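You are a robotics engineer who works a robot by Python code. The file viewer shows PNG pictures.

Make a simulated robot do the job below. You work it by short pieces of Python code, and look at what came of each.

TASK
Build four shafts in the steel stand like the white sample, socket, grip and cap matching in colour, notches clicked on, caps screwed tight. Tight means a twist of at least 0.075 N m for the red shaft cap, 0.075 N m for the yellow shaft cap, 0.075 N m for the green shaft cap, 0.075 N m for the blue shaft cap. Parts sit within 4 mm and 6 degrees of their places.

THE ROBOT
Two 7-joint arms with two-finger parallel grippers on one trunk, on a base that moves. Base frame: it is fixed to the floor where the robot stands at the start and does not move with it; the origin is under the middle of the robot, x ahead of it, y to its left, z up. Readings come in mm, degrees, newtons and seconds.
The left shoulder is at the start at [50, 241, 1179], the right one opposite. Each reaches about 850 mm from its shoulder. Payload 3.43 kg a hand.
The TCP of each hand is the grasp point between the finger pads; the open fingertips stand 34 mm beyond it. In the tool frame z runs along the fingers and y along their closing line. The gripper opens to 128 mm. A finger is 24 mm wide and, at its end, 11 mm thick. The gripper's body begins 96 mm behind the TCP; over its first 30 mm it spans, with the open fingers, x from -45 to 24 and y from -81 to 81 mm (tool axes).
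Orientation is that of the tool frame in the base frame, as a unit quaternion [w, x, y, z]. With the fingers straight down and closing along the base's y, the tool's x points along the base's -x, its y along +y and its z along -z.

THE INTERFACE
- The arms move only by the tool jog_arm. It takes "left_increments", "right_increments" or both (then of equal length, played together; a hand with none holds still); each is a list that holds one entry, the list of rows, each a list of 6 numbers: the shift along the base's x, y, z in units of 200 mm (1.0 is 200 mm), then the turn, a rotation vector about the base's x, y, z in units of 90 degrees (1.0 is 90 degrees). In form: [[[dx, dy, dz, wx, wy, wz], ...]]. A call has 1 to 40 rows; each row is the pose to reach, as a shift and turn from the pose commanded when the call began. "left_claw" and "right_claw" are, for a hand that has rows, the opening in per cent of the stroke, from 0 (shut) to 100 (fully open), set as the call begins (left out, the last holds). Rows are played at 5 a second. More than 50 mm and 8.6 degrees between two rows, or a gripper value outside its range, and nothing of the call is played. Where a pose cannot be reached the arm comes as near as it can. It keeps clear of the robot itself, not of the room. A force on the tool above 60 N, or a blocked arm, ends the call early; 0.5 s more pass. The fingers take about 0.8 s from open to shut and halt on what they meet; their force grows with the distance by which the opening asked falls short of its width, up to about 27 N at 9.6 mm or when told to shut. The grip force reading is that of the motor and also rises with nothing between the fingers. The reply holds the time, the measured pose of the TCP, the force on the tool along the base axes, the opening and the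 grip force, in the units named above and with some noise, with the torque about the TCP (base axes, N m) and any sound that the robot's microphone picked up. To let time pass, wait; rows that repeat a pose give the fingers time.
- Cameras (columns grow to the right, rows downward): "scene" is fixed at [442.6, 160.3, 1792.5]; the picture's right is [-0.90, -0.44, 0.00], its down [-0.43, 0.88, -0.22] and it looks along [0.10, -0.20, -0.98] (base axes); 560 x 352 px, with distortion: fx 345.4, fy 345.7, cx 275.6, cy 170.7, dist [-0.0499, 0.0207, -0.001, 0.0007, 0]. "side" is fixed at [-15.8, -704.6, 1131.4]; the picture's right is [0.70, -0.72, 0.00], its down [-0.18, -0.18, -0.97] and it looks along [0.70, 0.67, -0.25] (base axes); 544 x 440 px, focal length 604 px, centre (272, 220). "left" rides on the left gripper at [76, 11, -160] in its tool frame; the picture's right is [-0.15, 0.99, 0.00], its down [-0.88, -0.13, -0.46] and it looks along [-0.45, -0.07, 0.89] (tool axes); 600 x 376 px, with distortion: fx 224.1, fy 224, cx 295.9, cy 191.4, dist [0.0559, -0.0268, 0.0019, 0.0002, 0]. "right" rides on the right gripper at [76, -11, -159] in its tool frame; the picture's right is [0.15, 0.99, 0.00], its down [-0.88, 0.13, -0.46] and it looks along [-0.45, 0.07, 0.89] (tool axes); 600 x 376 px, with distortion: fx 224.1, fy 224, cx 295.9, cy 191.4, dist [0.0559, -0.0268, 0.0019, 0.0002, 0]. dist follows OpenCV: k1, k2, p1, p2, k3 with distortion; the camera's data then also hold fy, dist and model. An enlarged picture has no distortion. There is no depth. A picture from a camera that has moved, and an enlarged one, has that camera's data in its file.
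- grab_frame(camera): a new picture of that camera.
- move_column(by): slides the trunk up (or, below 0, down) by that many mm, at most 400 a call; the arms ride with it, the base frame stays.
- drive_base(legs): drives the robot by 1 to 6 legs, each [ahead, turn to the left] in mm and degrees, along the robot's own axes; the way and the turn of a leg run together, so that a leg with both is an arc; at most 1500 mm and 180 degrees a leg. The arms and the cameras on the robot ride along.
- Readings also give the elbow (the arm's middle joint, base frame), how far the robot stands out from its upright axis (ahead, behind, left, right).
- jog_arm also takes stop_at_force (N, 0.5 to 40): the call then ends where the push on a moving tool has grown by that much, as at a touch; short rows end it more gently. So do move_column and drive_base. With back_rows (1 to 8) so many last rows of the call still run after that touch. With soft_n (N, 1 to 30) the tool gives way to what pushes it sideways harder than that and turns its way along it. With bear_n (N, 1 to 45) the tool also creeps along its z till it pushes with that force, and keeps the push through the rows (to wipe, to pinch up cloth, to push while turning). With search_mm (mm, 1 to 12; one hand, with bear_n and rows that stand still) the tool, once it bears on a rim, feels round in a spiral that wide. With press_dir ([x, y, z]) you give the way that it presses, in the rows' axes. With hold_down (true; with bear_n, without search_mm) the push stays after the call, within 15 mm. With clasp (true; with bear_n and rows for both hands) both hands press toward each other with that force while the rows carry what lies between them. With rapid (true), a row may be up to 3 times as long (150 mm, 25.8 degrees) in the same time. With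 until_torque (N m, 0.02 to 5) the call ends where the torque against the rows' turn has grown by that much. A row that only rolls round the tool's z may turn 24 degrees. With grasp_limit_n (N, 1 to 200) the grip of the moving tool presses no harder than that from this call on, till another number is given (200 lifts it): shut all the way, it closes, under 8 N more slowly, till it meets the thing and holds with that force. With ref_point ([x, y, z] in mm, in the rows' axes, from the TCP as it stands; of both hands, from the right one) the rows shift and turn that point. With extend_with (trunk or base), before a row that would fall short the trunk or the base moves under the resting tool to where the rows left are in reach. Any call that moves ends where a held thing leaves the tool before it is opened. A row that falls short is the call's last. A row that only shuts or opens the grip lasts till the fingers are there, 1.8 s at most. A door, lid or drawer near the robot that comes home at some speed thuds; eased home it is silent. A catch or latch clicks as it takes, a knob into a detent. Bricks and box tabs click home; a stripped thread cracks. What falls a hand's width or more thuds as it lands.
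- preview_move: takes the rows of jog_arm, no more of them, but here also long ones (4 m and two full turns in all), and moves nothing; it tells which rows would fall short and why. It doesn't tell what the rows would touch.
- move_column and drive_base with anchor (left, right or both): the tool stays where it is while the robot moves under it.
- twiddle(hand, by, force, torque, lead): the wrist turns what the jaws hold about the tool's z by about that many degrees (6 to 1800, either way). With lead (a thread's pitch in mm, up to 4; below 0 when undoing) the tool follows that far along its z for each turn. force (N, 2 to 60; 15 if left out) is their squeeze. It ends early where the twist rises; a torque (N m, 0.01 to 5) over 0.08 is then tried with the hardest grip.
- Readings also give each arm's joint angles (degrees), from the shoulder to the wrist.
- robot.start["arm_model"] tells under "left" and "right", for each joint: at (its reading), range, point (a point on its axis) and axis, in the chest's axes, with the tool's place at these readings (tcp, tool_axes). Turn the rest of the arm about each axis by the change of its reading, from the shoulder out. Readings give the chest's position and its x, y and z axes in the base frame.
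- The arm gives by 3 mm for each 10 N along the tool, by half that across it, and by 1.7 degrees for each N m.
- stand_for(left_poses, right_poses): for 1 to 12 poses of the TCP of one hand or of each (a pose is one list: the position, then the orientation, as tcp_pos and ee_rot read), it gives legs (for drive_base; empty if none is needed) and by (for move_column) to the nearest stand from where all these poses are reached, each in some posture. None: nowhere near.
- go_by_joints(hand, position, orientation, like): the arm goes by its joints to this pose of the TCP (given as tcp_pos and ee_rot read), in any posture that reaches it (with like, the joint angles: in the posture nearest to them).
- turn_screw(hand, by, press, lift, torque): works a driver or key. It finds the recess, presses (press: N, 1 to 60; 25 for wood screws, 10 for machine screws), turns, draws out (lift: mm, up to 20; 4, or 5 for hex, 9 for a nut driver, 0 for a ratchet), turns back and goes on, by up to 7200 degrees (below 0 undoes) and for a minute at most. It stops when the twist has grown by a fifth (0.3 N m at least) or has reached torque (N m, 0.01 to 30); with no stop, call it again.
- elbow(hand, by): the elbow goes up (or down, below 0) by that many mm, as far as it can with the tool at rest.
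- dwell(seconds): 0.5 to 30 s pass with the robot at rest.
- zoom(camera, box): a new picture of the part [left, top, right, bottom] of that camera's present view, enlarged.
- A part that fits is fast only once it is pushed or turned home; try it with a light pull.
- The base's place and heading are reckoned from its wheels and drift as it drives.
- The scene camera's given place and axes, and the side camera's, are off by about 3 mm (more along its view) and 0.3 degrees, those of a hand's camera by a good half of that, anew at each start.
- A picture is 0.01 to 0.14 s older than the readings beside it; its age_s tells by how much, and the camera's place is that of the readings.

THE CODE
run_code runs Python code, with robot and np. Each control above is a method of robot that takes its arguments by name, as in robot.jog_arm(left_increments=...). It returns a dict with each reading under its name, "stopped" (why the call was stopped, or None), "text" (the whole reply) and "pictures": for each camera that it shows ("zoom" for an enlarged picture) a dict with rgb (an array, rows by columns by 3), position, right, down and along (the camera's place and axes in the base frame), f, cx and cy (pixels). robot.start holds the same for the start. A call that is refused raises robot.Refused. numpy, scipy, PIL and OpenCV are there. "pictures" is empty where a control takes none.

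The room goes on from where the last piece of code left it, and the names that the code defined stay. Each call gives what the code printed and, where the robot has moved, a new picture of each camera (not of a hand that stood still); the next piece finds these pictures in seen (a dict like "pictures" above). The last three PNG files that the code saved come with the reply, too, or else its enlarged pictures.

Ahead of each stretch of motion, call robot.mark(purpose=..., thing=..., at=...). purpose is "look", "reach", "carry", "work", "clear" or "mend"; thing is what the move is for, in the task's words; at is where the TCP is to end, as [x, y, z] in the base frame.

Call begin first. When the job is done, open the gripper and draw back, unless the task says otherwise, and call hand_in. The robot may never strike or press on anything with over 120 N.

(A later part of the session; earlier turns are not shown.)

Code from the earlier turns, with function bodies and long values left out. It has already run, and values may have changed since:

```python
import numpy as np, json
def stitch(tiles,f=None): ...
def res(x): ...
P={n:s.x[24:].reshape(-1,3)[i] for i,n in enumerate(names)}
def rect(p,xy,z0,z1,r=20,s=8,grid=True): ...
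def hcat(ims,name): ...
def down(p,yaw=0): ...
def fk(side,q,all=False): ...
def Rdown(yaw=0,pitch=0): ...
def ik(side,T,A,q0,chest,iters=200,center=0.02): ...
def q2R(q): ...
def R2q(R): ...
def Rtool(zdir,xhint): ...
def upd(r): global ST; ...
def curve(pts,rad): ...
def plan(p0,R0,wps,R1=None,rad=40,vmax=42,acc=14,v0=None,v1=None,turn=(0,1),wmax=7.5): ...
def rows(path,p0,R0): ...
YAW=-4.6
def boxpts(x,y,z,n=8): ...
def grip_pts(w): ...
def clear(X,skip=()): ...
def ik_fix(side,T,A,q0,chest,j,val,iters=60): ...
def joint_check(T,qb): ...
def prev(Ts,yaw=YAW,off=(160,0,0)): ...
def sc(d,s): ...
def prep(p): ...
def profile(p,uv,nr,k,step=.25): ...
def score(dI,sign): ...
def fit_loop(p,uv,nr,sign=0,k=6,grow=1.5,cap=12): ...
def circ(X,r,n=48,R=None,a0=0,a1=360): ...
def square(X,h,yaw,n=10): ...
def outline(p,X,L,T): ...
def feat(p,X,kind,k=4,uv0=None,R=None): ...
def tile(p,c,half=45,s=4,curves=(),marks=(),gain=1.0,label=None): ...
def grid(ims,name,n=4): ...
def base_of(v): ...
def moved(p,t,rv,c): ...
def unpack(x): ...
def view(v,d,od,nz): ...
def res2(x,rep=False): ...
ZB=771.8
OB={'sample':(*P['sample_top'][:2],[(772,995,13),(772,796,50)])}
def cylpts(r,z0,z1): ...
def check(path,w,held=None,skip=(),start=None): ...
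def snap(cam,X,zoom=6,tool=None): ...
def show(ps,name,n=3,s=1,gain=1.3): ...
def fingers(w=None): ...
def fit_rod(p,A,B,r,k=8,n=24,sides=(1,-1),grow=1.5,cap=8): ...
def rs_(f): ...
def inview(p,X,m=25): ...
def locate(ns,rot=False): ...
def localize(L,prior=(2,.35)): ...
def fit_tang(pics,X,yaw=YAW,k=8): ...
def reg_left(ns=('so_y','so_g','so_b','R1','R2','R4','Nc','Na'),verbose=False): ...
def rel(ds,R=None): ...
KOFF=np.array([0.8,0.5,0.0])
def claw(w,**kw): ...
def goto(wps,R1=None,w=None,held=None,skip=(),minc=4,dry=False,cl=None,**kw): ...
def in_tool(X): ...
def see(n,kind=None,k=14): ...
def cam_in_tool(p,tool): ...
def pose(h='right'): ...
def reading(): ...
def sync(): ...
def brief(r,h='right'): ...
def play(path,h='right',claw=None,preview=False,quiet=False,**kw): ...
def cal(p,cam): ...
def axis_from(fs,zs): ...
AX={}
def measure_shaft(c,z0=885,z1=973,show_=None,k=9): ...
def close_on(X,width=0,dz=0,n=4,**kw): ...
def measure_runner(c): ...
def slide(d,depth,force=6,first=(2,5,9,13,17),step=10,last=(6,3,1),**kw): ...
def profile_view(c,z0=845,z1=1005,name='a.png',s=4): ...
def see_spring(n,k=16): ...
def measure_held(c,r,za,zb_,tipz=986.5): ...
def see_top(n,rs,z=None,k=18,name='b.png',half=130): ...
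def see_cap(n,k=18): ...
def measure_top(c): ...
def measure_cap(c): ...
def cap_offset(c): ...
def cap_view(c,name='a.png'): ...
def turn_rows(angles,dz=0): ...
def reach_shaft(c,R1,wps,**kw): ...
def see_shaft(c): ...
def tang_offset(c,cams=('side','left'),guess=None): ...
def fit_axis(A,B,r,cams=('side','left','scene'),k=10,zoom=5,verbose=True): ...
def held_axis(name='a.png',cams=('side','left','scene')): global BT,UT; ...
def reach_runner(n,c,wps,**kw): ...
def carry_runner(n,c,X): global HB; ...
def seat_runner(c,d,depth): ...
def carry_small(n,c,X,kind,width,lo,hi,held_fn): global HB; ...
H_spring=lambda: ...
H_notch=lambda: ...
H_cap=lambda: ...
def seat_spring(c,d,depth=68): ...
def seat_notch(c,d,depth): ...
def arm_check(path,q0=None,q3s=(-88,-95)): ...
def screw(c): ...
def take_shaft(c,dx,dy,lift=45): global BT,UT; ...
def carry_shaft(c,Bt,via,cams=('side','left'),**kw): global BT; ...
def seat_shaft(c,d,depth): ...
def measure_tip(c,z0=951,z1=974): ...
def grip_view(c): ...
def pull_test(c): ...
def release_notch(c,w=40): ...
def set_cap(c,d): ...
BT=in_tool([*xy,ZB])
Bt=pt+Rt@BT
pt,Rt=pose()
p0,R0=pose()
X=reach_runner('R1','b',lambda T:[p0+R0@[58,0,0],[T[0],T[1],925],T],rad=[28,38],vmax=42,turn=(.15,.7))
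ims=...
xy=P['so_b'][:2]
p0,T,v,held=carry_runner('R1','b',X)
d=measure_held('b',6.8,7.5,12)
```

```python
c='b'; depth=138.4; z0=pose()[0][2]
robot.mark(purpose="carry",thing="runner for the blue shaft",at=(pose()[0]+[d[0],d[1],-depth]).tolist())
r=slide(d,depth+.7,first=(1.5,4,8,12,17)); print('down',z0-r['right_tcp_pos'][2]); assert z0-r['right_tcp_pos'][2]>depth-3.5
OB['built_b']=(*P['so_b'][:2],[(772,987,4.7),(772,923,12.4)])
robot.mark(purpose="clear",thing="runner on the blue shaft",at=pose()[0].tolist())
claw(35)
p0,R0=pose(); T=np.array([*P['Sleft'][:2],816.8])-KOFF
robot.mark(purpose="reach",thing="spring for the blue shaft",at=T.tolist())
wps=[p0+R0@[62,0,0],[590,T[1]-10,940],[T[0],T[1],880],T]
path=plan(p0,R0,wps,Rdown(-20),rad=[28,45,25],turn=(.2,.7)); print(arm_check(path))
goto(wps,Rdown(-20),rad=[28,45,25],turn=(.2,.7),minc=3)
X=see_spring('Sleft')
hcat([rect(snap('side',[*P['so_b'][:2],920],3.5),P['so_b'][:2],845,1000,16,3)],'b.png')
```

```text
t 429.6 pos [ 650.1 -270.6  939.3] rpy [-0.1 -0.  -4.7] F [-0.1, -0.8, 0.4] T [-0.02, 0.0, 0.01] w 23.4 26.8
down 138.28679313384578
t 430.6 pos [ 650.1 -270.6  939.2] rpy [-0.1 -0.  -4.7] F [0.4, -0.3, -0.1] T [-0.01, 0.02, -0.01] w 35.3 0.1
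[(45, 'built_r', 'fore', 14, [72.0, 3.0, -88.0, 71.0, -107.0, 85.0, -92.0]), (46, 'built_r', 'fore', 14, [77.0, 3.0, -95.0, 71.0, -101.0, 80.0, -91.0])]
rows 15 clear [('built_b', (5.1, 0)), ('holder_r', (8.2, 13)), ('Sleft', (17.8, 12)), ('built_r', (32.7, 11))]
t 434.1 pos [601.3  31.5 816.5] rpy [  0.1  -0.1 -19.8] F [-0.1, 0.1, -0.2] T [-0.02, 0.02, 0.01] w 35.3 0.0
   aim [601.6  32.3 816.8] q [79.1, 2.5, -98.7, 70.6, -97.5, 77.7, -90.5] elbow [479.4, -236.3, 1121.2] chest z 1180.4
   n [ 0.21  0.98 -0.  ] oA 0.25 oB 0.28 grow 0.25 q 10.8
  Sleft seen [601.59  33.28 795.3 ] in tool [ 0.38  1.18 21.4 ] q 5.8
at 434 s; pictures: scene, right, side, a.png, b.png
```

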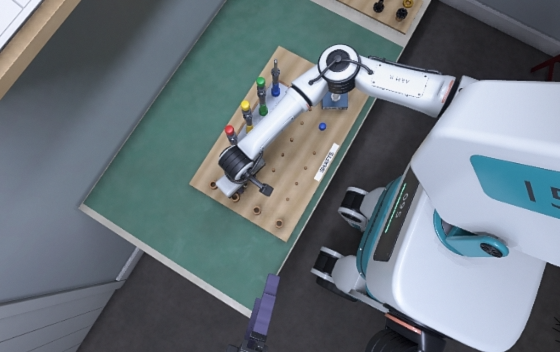

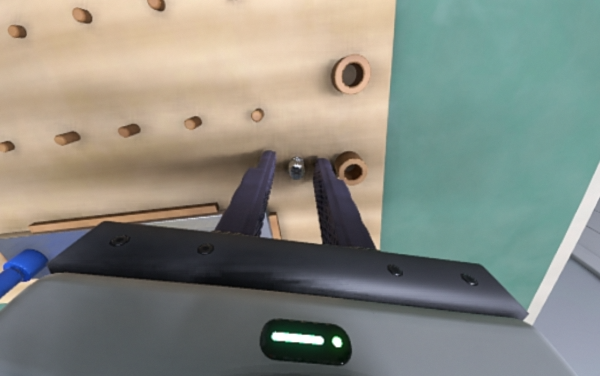

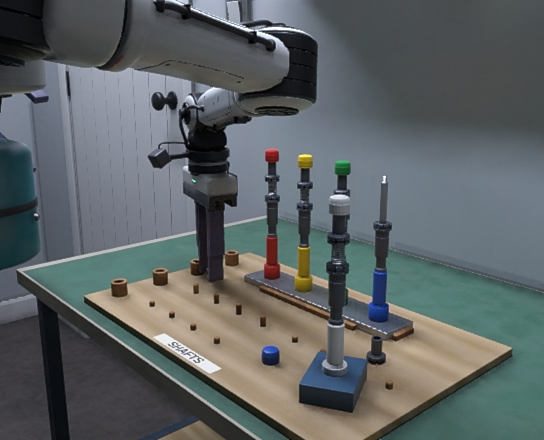

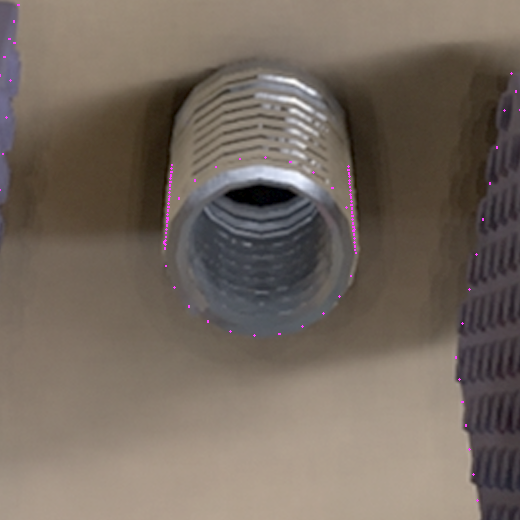

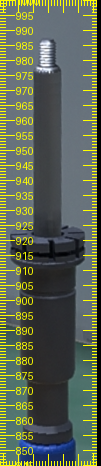

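```python
AX['b'][1,:2]=[649.6,-270.65]
p0,T,v,held=carry_small('Sleft','b',X,"spring for the blue shaft",8,10,16,H_spring); T[0]+=.6
goto([[p0[0],p0[1],945],[600,-228,T[2]+16],T+[-6,5,11],T],Rdown(YAW),held=held,rad=[45,45,10],minc=3.0,v0=8,turn=(.3,.8))
d=measure_held('b',6.85,1,6)
```

```text
t 435.8 pos [602.9  32.9 816.6] rpy [  0.1  -0.1 -19.8] F [0.1, 0.3, 0.1] T [0.01, 0.03, 0.04] w 13.7 16.3
rows 16 clear [('built_b', (3.8, 15)), ('holder_r', (18.1, 0)), ('built_g', (28.2, 12)), ('built_r', (31.8, 4))]
t 439.4 pos [ 648.4 -269.8 1034.8] rpy [-0.3  0.1 -4.5] F [0.1, 1.0, 0.2] T [0.0, -0.02, 0.0] w 13.7 16.7
   aim [ 649.  -270.6 1035.4] q [97.2, 44.0, -84.5, 83.3, -86.1, 101.3, -135.7] elbow [409.1, -440.8, 1213.8] chest z 1180.4
   side n [-0.55  0.84  0.  ] oA -0.83 oB -0.68 grow -0.09 q 8.3
   left n [ 0.9   0.44 -0.  ] oA 0.23 oB -0.06 grow -0.27 q 9.9
  bottom [ 649.7  -270.99  990.3 ] shaft [ 649.86 -270.15  975.  ] shaft-bottom [0.16 0.84]
at 439 s; pictures: scene, right, side, a.png
```

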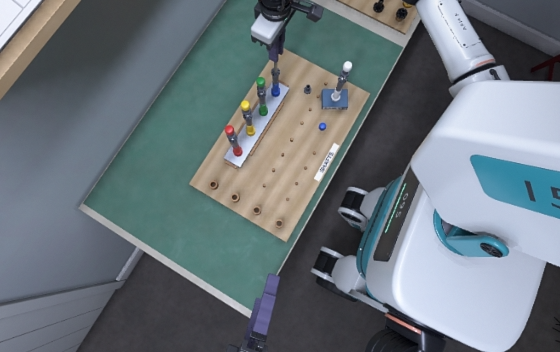

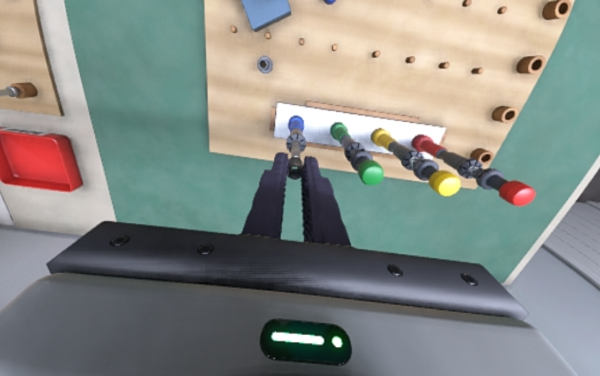

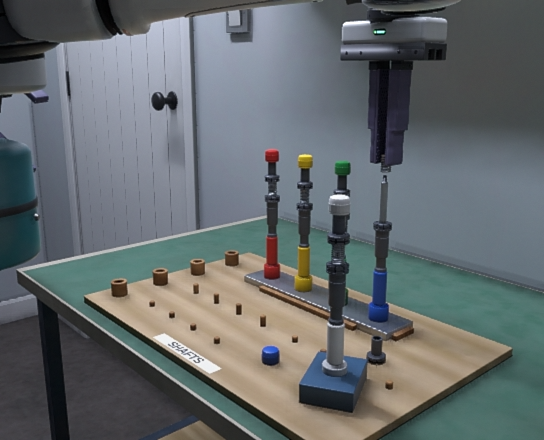

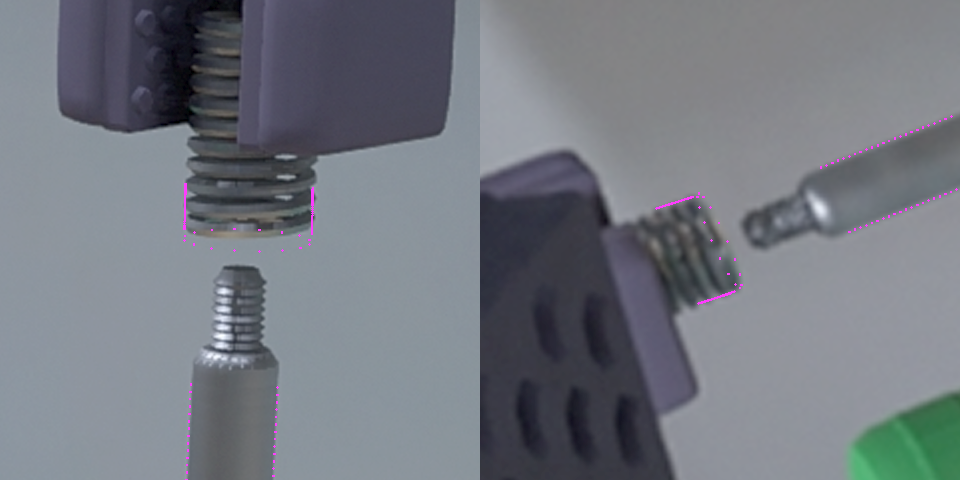

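```python
seat_spring('b',d,68.7); claw(32)
p0,R0=pose(); T=np.array([*P['Nc'][:2],818.0])-KOFF
for yaw in(-30,-40,-50,-60,-70,-80,-90):
    wps=[p0+R0@[45,0,0],[T[0],T[1],935],T]
    path=plan(p0,R0,wps,Rdown(yaw),rad=[20,30],turn=(.12,.55)); print(yaw,[x for x in check(path,32,skip=('Nc',),) ],clear(T+grip_pts(32)@Rdown(yaw).T,skip=[n for n in OB if n!='sample']),clear(T+grip_pts(32)@Rdown(yaw).T,skip=[n for n in OB if n!='built_b']))
print(arm_check(path))
```

```text
t 443.2 pos [ 651.5 -270.1  966.7] rpy [-0.3  0.1 -4.6] F [0.1, 0.2, 1.2] T [0.01, -0.02, 0.02] w 13.7 16.0
down 68.4654520666561
t 444.0 pos [ 650.  -268.3  967.2] rpy [-0.3  0.1 -4.6] F [0.1, -0.5, 0.2] T [-0.01, 0.04, 0.02] w 31.5 0.1
-30 [('sample', (0.5, 8)), ('built_b', (7.9, 0))] (0.5, 'sample') (19.5, 'built_b')
-40 [('built_b', (7.9, 0)), ('sample', (12.7, 9))] (12.7, 'sample') (26.3, 'built_b')
-50 [('built_b', (7.9, 0)), ('sample', (10.4, 11))] (10.4, 'sample') (30.0, 'built_b')
-60 [('built_b', (7.9, 0)), ('peg1', (8.3, 13)), ('sample', (8.7, 10))] (8.7, 'sample') (30.6, 'built_b')
-70 [('peg1', (5.8, 15)), ('built_b', (7.9, 0)), ('sample', (9.6, 14))] (9.6, 'sample') (28.1, 'built_b')
-80 [('peg1', (6.1, 16)), ('built_b', (7.9, 0)), ('sample', (11.2, 15))] (11.2, 'sample') (26.1, 'built_b')
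-90 [('peg1', (7.4, 17)), ('built_b', (7.9, 0)), ('sample', (11.7, 16))] (11.7, 'sample') (29.3, 'built_b')
[(23, 'sample', 'fore', 17, [71.0, 62.0, -88.0, 102.0, -102.0, 77.0, -49.0]), (25, 'sample', 'fore', 17, [76.0, 62.0, -95.0, 102.0, -100.0, 75.0, -48.0])]
at 444 s; pictures: scene, right, side
```

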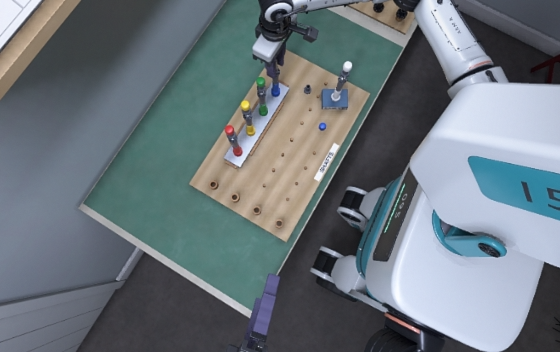

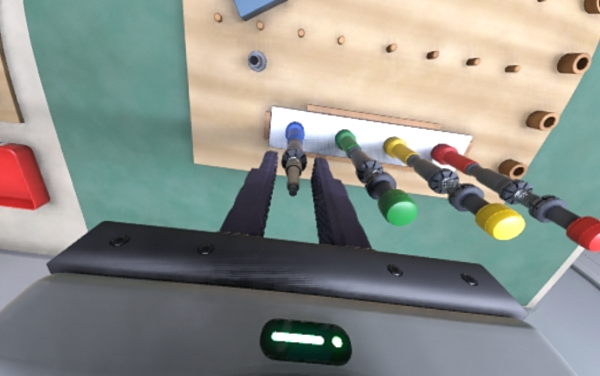

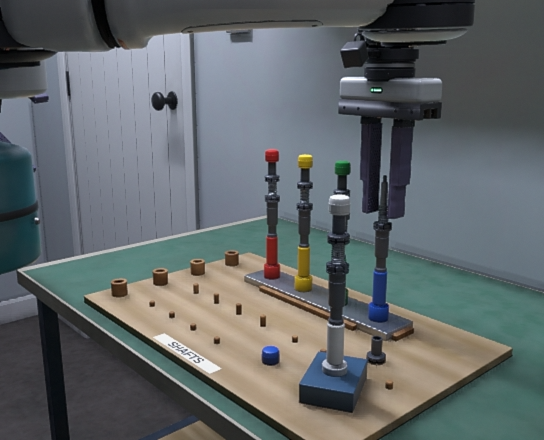

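```python
def boxedges(x,y,z,n=9):
    E=[]
    for a in x:
        for b in y: E.append(np.linspace([a,b,z[0]],[a,b,z[1]],n))
    for c_ in z:
        for a in x: E.append(np.linspace([a,y[0],c_],[a,y[1],c_],2*n))
        for b in y: E.append(np.linspace([x[0],b,c_],[x[1],b,c_],2*n))
    return np.vstack(E)
pt,Rt=pose(); E=np.vstack([boxedges((-45,24),(-60,60),(-126,-96)),boxedges((30,115),(-35,15),(-205,-150))]); E=pt+E@Rt.T
show([(snap('side',pt+[-30,0,120],3.2),[E]),(snap('scene',pt+[-30,0,140],3),[E])],'a.png',s=1.2,gain=1.6)
print(clear(T+grip_pts(32)[grip_pts(32)[:,2]<-50]@Rdown(-45).T))
```

```text
(17.1, 'sample')
at 444 s; pictures: a.png
```

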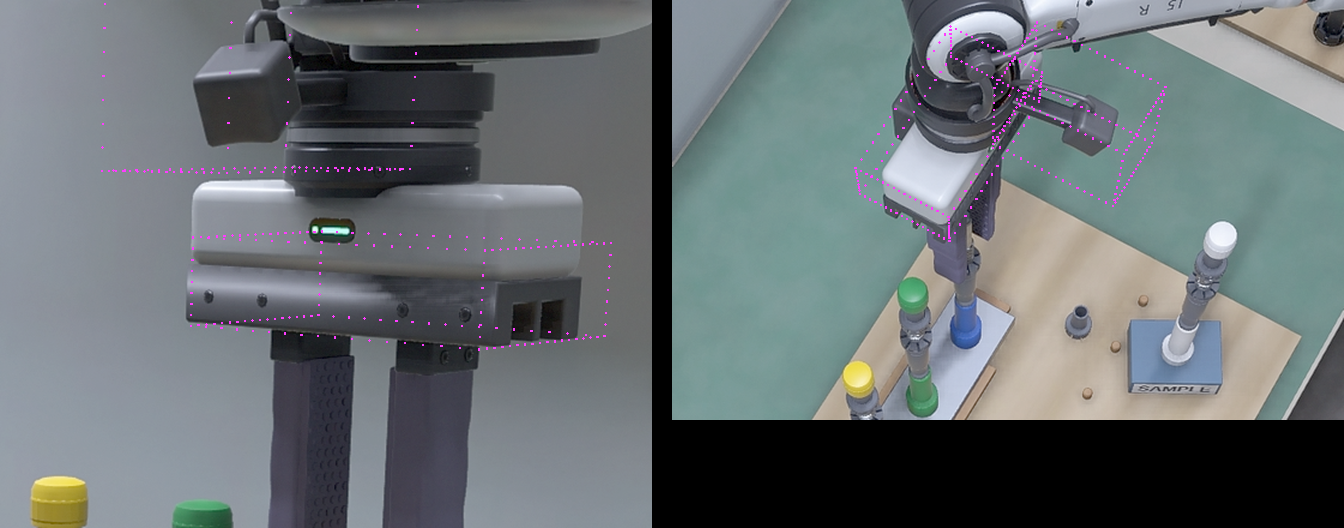

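```python
OB['sample']=(*P['sample_top'][:2],[(772,997,13),(772,796,46)])
p0,R0=pose()
robot.mark(purpose="reach",thing="notch for the blue shaft",at=T.tolist())
goto([p0+R0@[45,0,0],[T[0],T[1],945],T],Rdown(-45),rad=[20,30],turn=(.12,.55),vmax=32,minc=3)
X=see_top('Nc',(5.1,6.7))
```

```text
rows 13 clear [('Nc', (4.1, 12)), ('built_b', (7.7, 0)), ('sample', (17.1, 9))]
t 446.9 pos [ 562.3 -326.4  815.4] rpy [  0.3  -0.1 -45.2] F [0.2, 0.2, 0.7] T [0.02, 0.01, -0.02] w 31.5 0.0
   aim [ 563.4 -326.6  818. ] q [75.6, 61.7, -95.1, 102.2, -100.9, 74.0, -92.6] elbow [332.0, -504.7, 1136.8] chest z 1180.1
  Nc seen [ 563.91 -325.91  802.8 ] in tool [-0.17  1.02 14.29] grow px 0.8 q 5.6
at 447 s; pictures: scene, right, side, b.png
```

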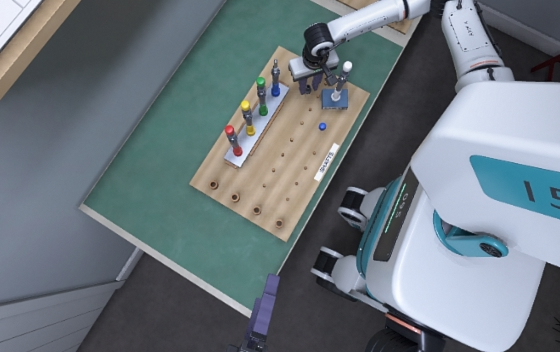

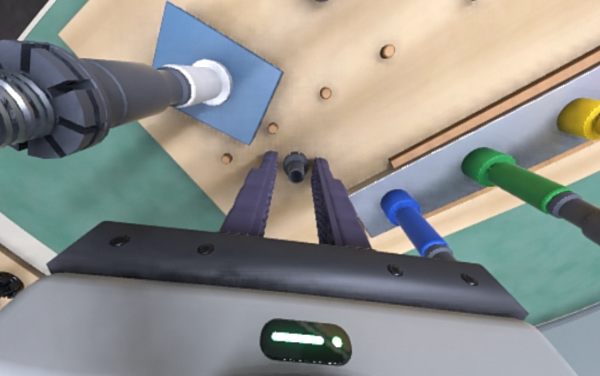

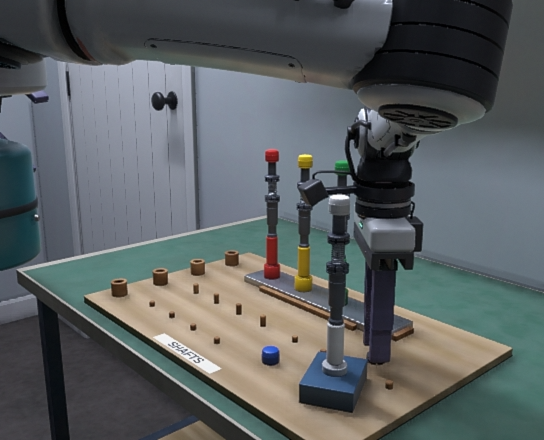

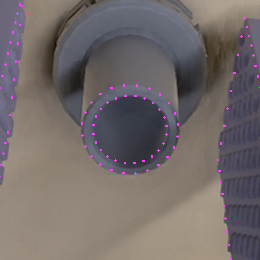

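```python
r=close_on(X,dz=1.0); assert 10<r['right_gripper_width']<16
p0,R0=pose(); HB=p0[2]-ZB; del OB['Nc']; held=H_notch()
T=np.array([649.8,-270.2,986.5+4+HB])-[.8,0,0]; v=np.r_[(T-p0)[:2],0]; v/=np.linalg.norm(v)
robot.mark(purpose="carry",thing="notch for the blue shaft",at=T.tolist())
goto([[p0[0],p0[1],985],T-55*v+[0,0,16],T-8*v+[0,0,11],T],Rdown(YAW),held=held,rad=[45,30,10],minc=3.5,v0=8,turn=(.42,.9))
d=measure_held('b',11.85,2,8)
```

```text
t 447.8 pos [ 563.  -324.6  820.2] rpy [  0.3  -0.1 -45.2] F [0.0, -0.3, -0.2] T [0.01, 0.02, 0.01] w 13.0 27.1
rows 14 clear [('built_b', (7.3, 13)), ('peg1', (15.8, 0)), ('sample', (16.2, 0))]
t 451.1 pos [ 648.8 -270.9 1037.5] rpy [ 0.2  0.  -4.6] F [0.1, -0.4, -0.2] T [0.0, 0.02, 0.02] w 13.0 27.0
   aim [ 649.  -270.2 1037.5] q [97.8, 44.4, -84.8, 83.2, -85.3, 101.1, -135.9] elbow [407.9, -444.7, 1214.1] chest z 1179.2
   side n [-0.55  0.84  0.  ] oA -0.88 oB -0.92 grow 0.04 q 9.6
   left n [ 0.9   0.44 -0.  ] oA -0.28 oB -0.67 grow -0.33 q 10.1
  bottom [ 649.43 -271.52  990.49] shaft [ 649.96 -270.15  975.  ] shaft-bottom [0.53 1.37]
at 451 s; pictures: scene, right, side, a.png
```

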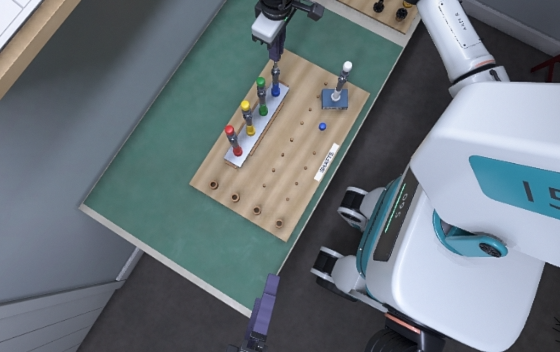

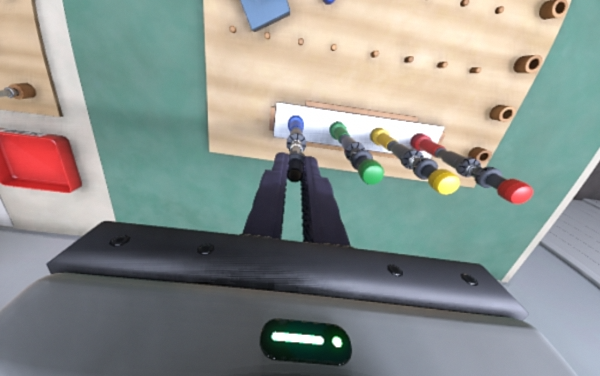

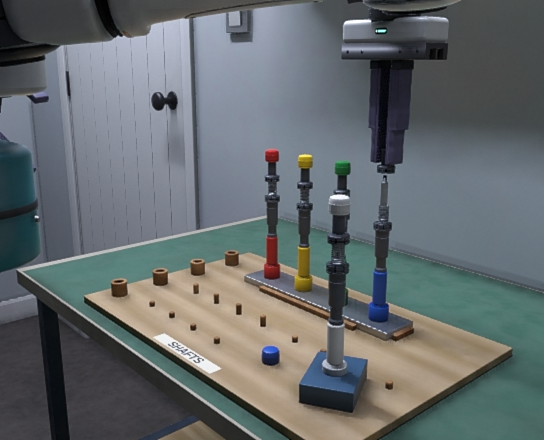

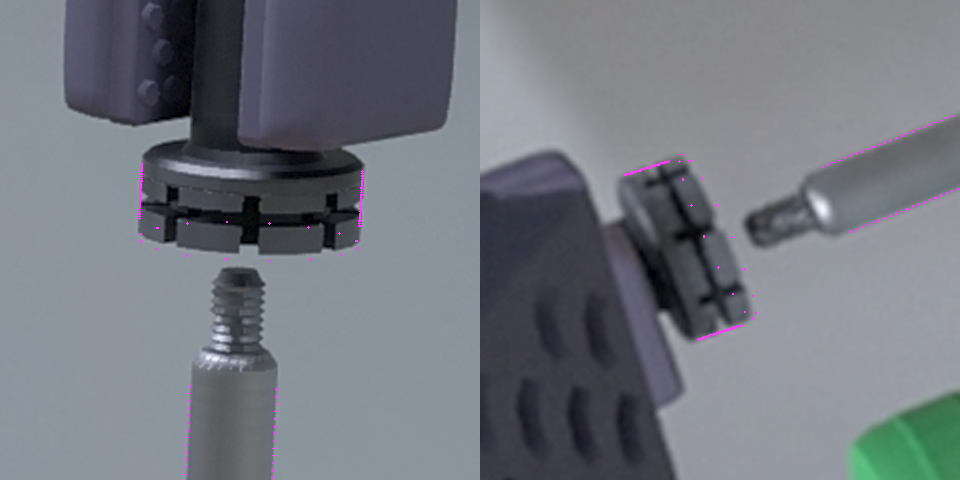

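```python
r=seat_notch('b',d,46.5)
if 'snap' in r['text']: pull_test('b')
```

```text
t 454.2 pos [ 648.5 -271.2  992.9] rpy [ 0.2  0.  -4.7] F [0.6, 0.2, 2.9] T [-0.1, -0.04, -0.06] w 13.0 27.1
   ! heard: snap
down 44.61936969899273
t 455.0 pos [ 649.  -270.5  997. ] rpy [ 0.1  0.  -4.6] F [0.5, 0.0, -0.2] T [-0.08, 0.01, -0.01] w 13.0 26.7
at 455 s; pictures: scene, right, side, a.png, b.png
```

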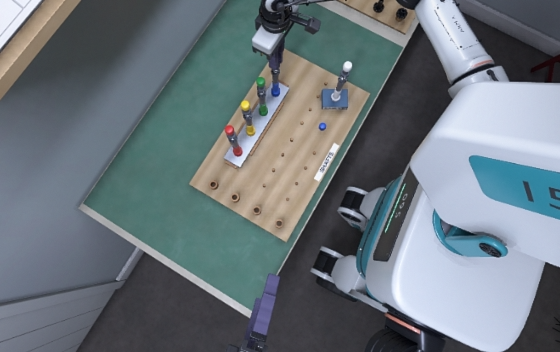

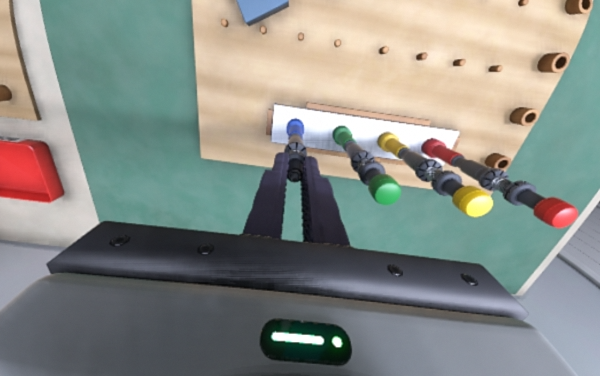

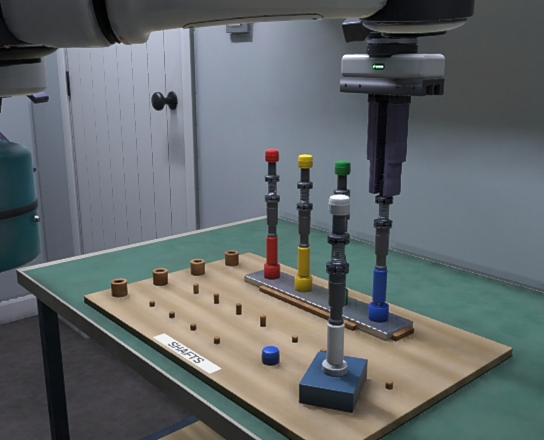

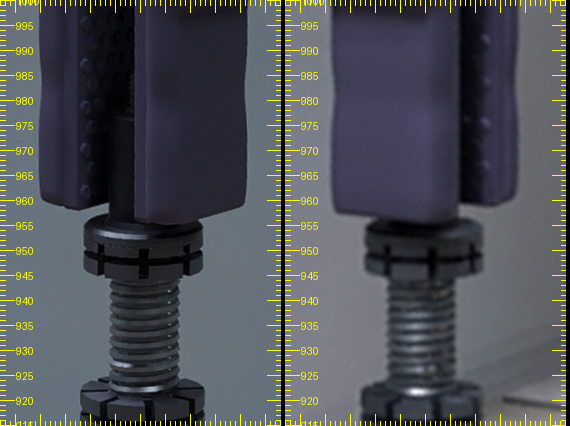

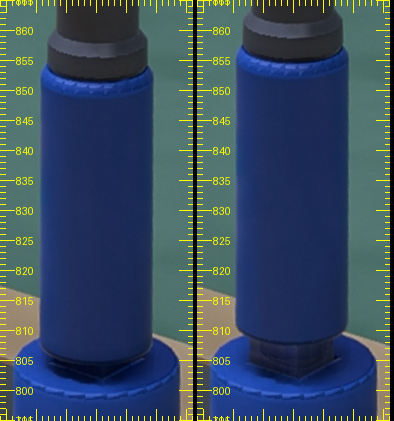

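```python
robot.mark(purpose="work",thing="notch on the blue shaft",at=(pose()[0]+[0,0,-4]).tolist())
r=play(rel([[0,0,-2.4],[0,0,-4.5]]))
OB['built_b']=(*P['so_b'][:2],[(772,987,4.7),(772,955,12.4),(772,977,7)])
robot.mark(purpose="clear",thing="notch on the blue shaft",at=pose()[0].tolist())
claw(38)
p0,R0=pose(); T=np.array([*P['cap_b'][:2],809.5])-KOFF
wps=[p0+R0@[55,0,0],[T[0],T[1]+2,940],T]
path=goto(wps,Rdown(YAW),rad=[24,45],dry=True); print(arm_check(path,q3s=(-88,-100)))
```

```text
t 455.7 pos [ 649.1 -269.9  992.1] rpy [ 0.1  0.  -4.6] F [0.1, 0.2, 2.2] T [-0.07, 0.0, 0.01] w 13.0 26.7
t 456.6 pos [ 648.9 -269.1  991.7] rpy [ 0.1  0.  -4.6] F [-0.5, -0.4, -0.4] T [0.01, -0.03, 0.0] w 38.0 0.0
rows 11 clear [('built_b', (6.6, 0)), ('cap_b', (7.5, 9)), ('sample', (24.2, 8))]
every row is in reach
[(13, 'sample', 'fore', 10, [64.0, 59.0, -88.0, 124.0, -113.0, 81.0, -109.0]), (17, 'sample', 'fore', 10, [74.0, 59.0, -100.0, 124.0, -110.0, 76.0, -107.0])]
at 457 s; pictures: scene, right, side
```

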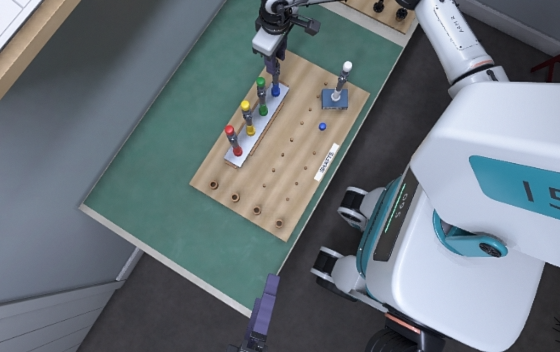

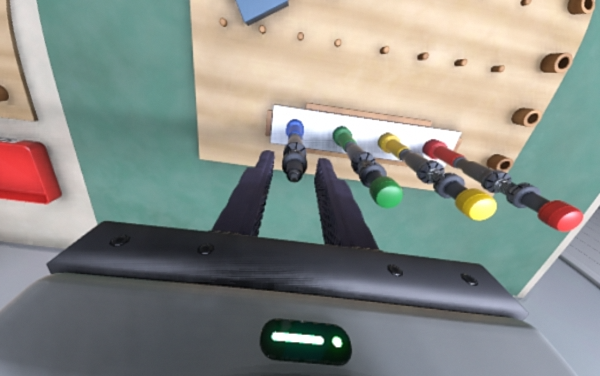

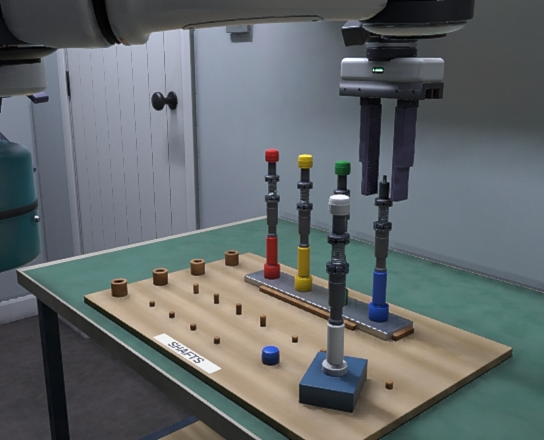

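```python
robot.mark(purpose="reach",thing="blue cap",at=T.tolist())
goto(wps,Rdown(YAW),rad=[24,45],vmax=36)
X=see_cap('cap_b')
hcat([rect(snap('side',[*P['so_b'][:2],900],3),P['so_b'][:2],795,1000,16,3)],'a.png')
```

```text
rows 12 clear [('built_b', (6.6, 0)), ('cap_b', (7.5, 10)), ('sample', (24.3, 8))]
t 459.3 pos [ 472.7 -234.9  809.7] rpy [ 0.1  0.  -4.6] F [0.0, 0.9, 0.3] T [-0.04, -0.01, -0.03] w 38.0 0.1
   aim [ 471.3 -233.9  809.5] q [74.3, 58.6, -99.4, 123.4, -109.8, 75.8, -107.5] elbow [346.5, -495.8, 1124.9] chest z 1176.9
  cap_b seen [ 470.13 -234.1   779.3 ] in tool [1.700e+00 2.000e-02 3.027e+01] grow px 0.2 q 13.3
at 459 s; pictures: scene, right, side, b.png, a.png
```

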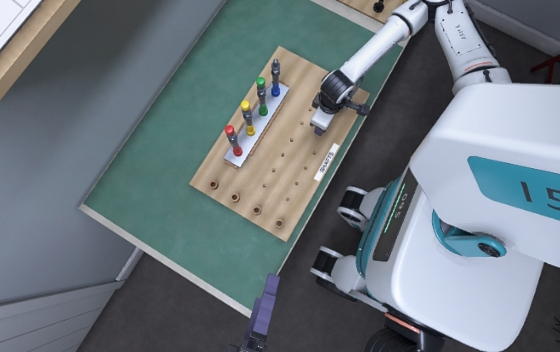

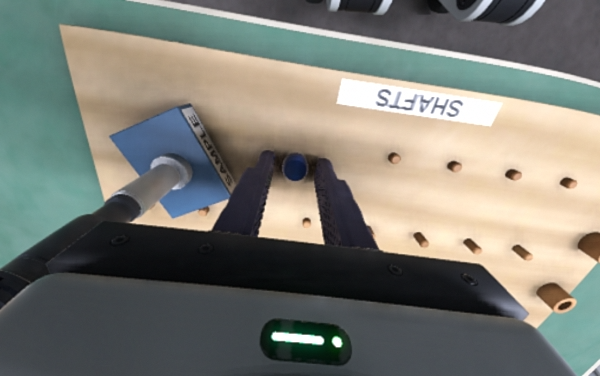

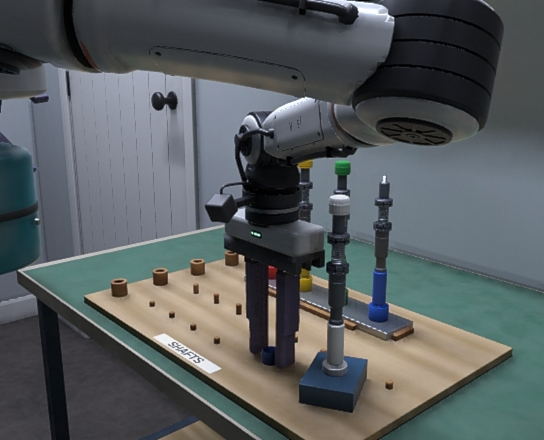

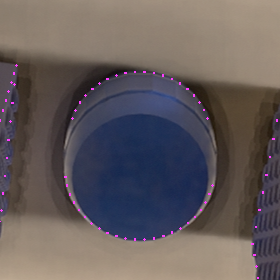

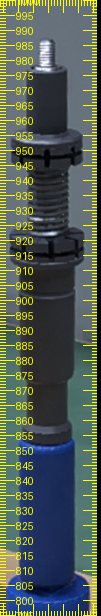

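```python
AX['b'][1,:2]=[649.9,-270.3]
p0,T,v,held=carry_small('cap_b','b',X,"blue cap",0,18,24,H_cap); T[0]+=.6
X=see_cap('cap_b')
goto([[p0[0],p0[1],945],T-66*v+[0,0,16],T-8*v+[0,0,11],T],Rdown(-10),held=held,rad=[50,40,10],minc=3.5,v0=8,turn=(.4,.8))
d=cap_offset('b')
```

```text
t 460.2 pos [ 471.  -233.3  809. ] rpy [ 0.1  0.  -4.6] F [0.4, 0.2, -0.2] T [-0.03, 0.0, 0.01] w 21.0 27.6
  cap_b seen [ 470.79 -233.84  779.3 ] in tool [-3.600e-01 -1.000e-02  3.007e+01] grow px 1.0 q 13.1
rows 13 clear [('built_b', (6.7, 12)), ('sample', (23.5, 0))]
t 463.3 pos [ 649.3 -270.7 1028. ] rpy [-0.1  0.1 -9.9] F [-0.6, 0.0, -0.2] T [-0.02, 0.0, -0.02] w 21.0 26.7
   aim [ 649.3 -270.3 1028.1] q [96.7, 44.3, -85.0, 83.7, -86.2, 100.3, -130.4] elbow [406.7, -444.9, 1207.6] chest z 1180.3
   side cap -0.04 tube 0.42 contrast 52 q 10.3
   left cap -0.71 tube -0.07 contrast 59 q 10.3
  cap [ 649.21 -270.87  990.98] shaft [ 649.56 -270.1   966.  ] d [0.34 0.76]
at 463 s; pictures: scene, right, side, b.png
```

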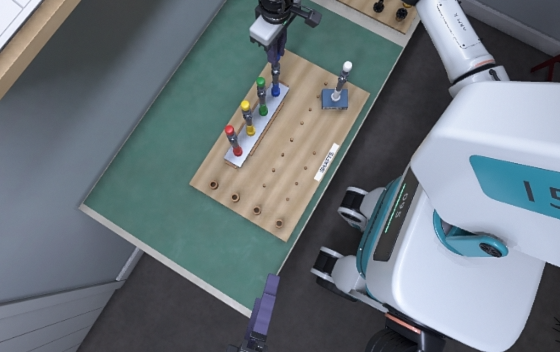

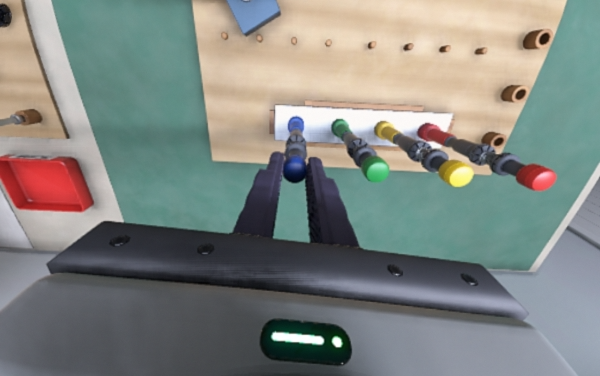

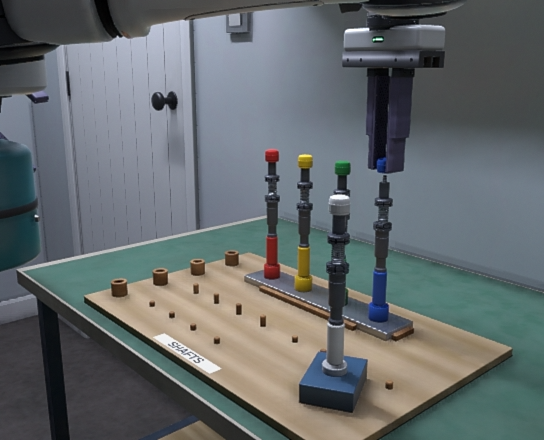

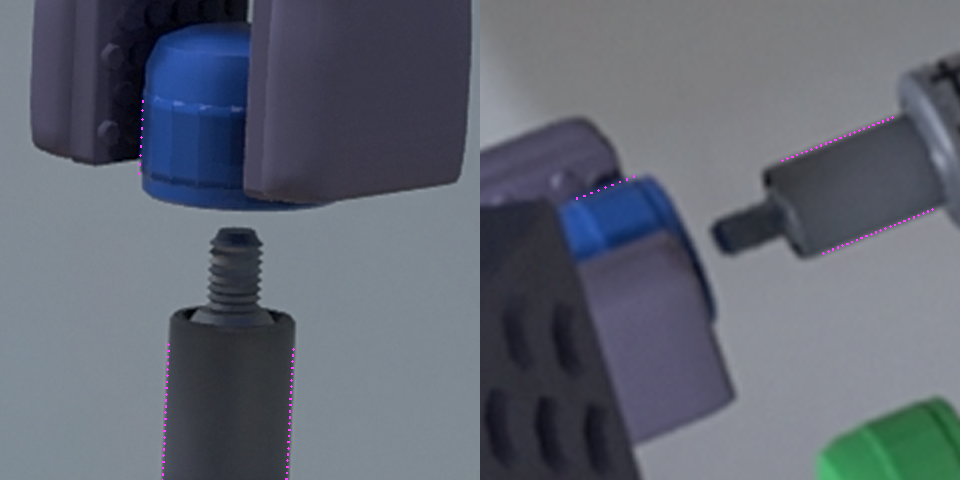

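```python
dn,r=set_cap('b',[.1,.8])
if 7.5<dn<12.5 and r['stopped']: r=screw('b')
```

```text
t 465.7 pos [ 650.  -269.4 1016.6] rpy [-0.1  0.1 -9.9] F [0.2, -0.5, -0.1] T [-0.01, -0.01, -0.01] w 21.0 27.1
   ! stopped in row 10 (right hand): the force on the tool changed by as much as was asked; the commanded pose now lies on the row's line, as far along as the tool got
down 11.445851551025385
t 530.6 pos [ 649.  -271.2 1014.5] rpy [   0.    -0.3 -146.4] F [-0.5, 0.2, 0.5] T [0.01, 0.0, -0.02] w 33.0 0.1
   ! fingers rolled: 1087.0 | strokes: 8 | stopped: the twist at the wrist rose to the torque asked for
[86.6, 43.3, -71.8, 84.3, -94.1, 105.7, 6.4]
at 531 s; pictures: scene, right, side, b.png, a.png
```

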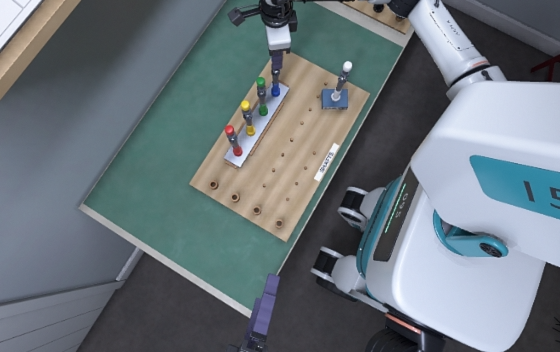

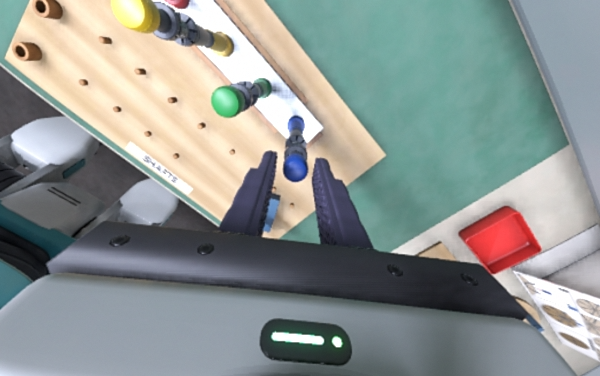

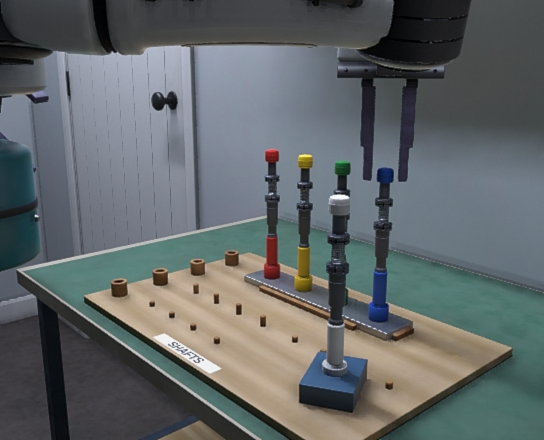

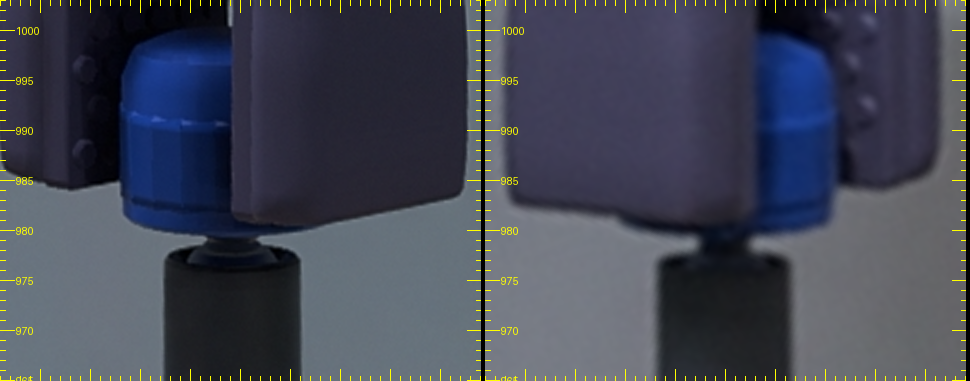

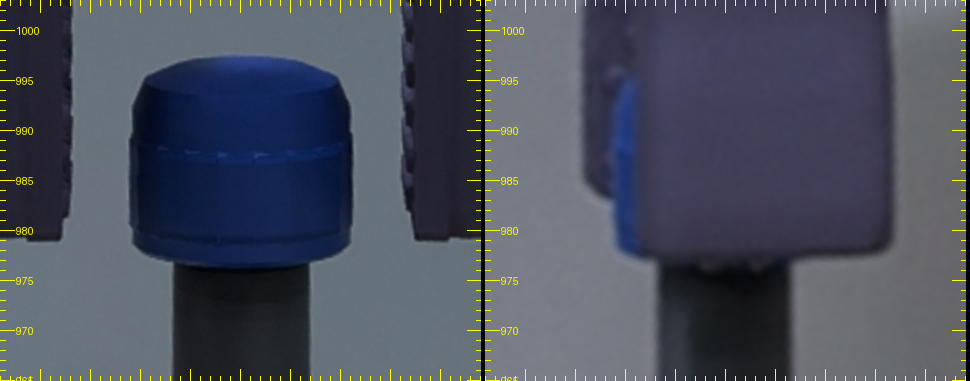

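```python
OB['built_b']=(*P['so_b'][:2],[(772,997,12.4)])
p0,R0=pose(); T=np.array([545,-235,1082.])
path=plan(p0,R0,[p0+[0,0,62],T],R0,rad=30,vmax=32); print(check(path,128),check(path,80),play(path,preview=True))
robot.mark(purpose="clear",thing="blue cap",at=T.tolist())
goto([p0+[0,0,62],T],R0,w=128,cl=128,rad=30,vmax=32)
def tall(cam,xy):
    ps=[snap(cam,[*xy,z]) for z in((830,900,970) if cam=='side' else (850,950))]
    return rect(stitch(ps),xy,790,1002,16,5)
hcat([tall('side',P['sample_top'][:2])]+[tall('side',P['so_'+c][:2]) for c in 'ryb']+[tall('left',P['so_'+c][:2]) for c in 'rygb'],'a.png')
```

```text
[('built_g', (23.6, 0)), ('built_b', (51.5, 4))] [('built_g', (24.2, 0)), ('built_b', (37.8, 2))] every row is in reach
rows 8 clear [('built_g', (23.6, 0)), ('built_b', (51.5, 4))]
t 532.5 pos [ 544.5 -235.6 1083.3] rpy [ 1.000e-01 -1.000e-01 -1.464e+02] F [0.0, 1.4, 0.0] T [0.01, -0.02, 0.01] w 128.1 0.0
   aim [ 545. -235. 1082.] q [105.2, 51.2, -82.9, 107.2, -74.9, 105.2, 25.0] elbow [376.4, -472.3, 1235.6] chest z 1178.8
at 533 s; pictures: scene, right, side, a.png
```

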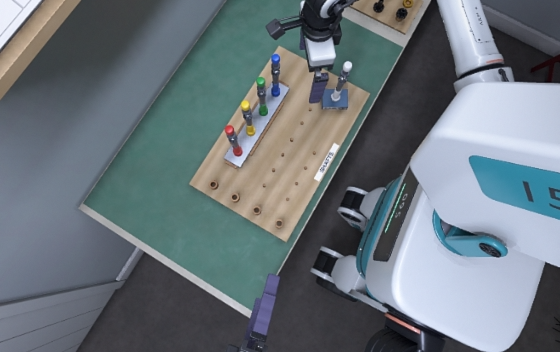

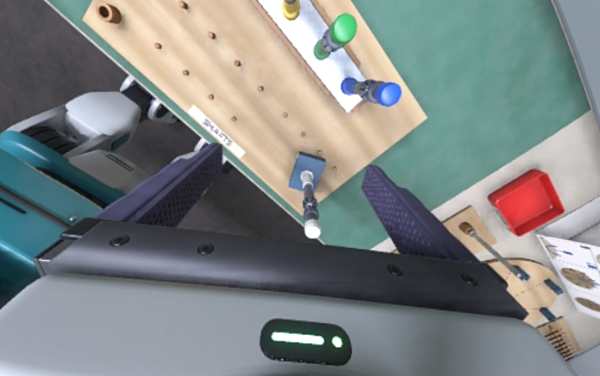

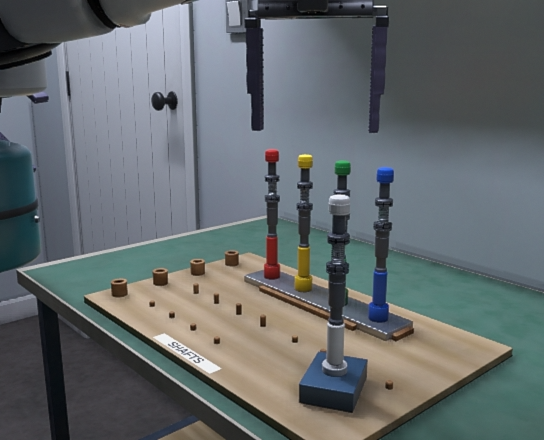

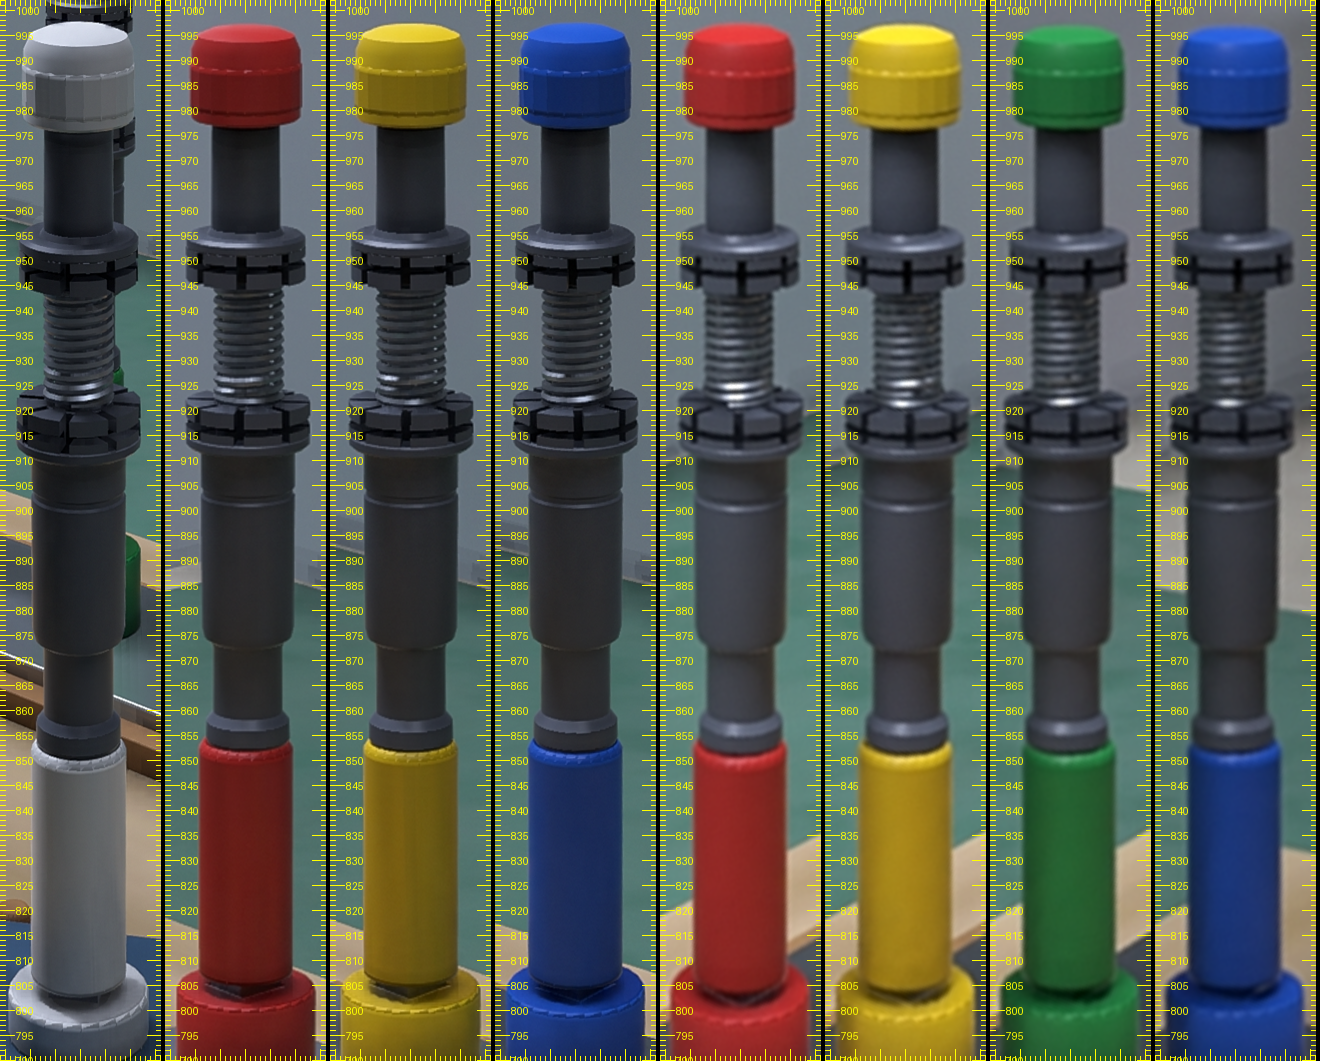

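Request:
hand_in()

```text
Handed in.
```

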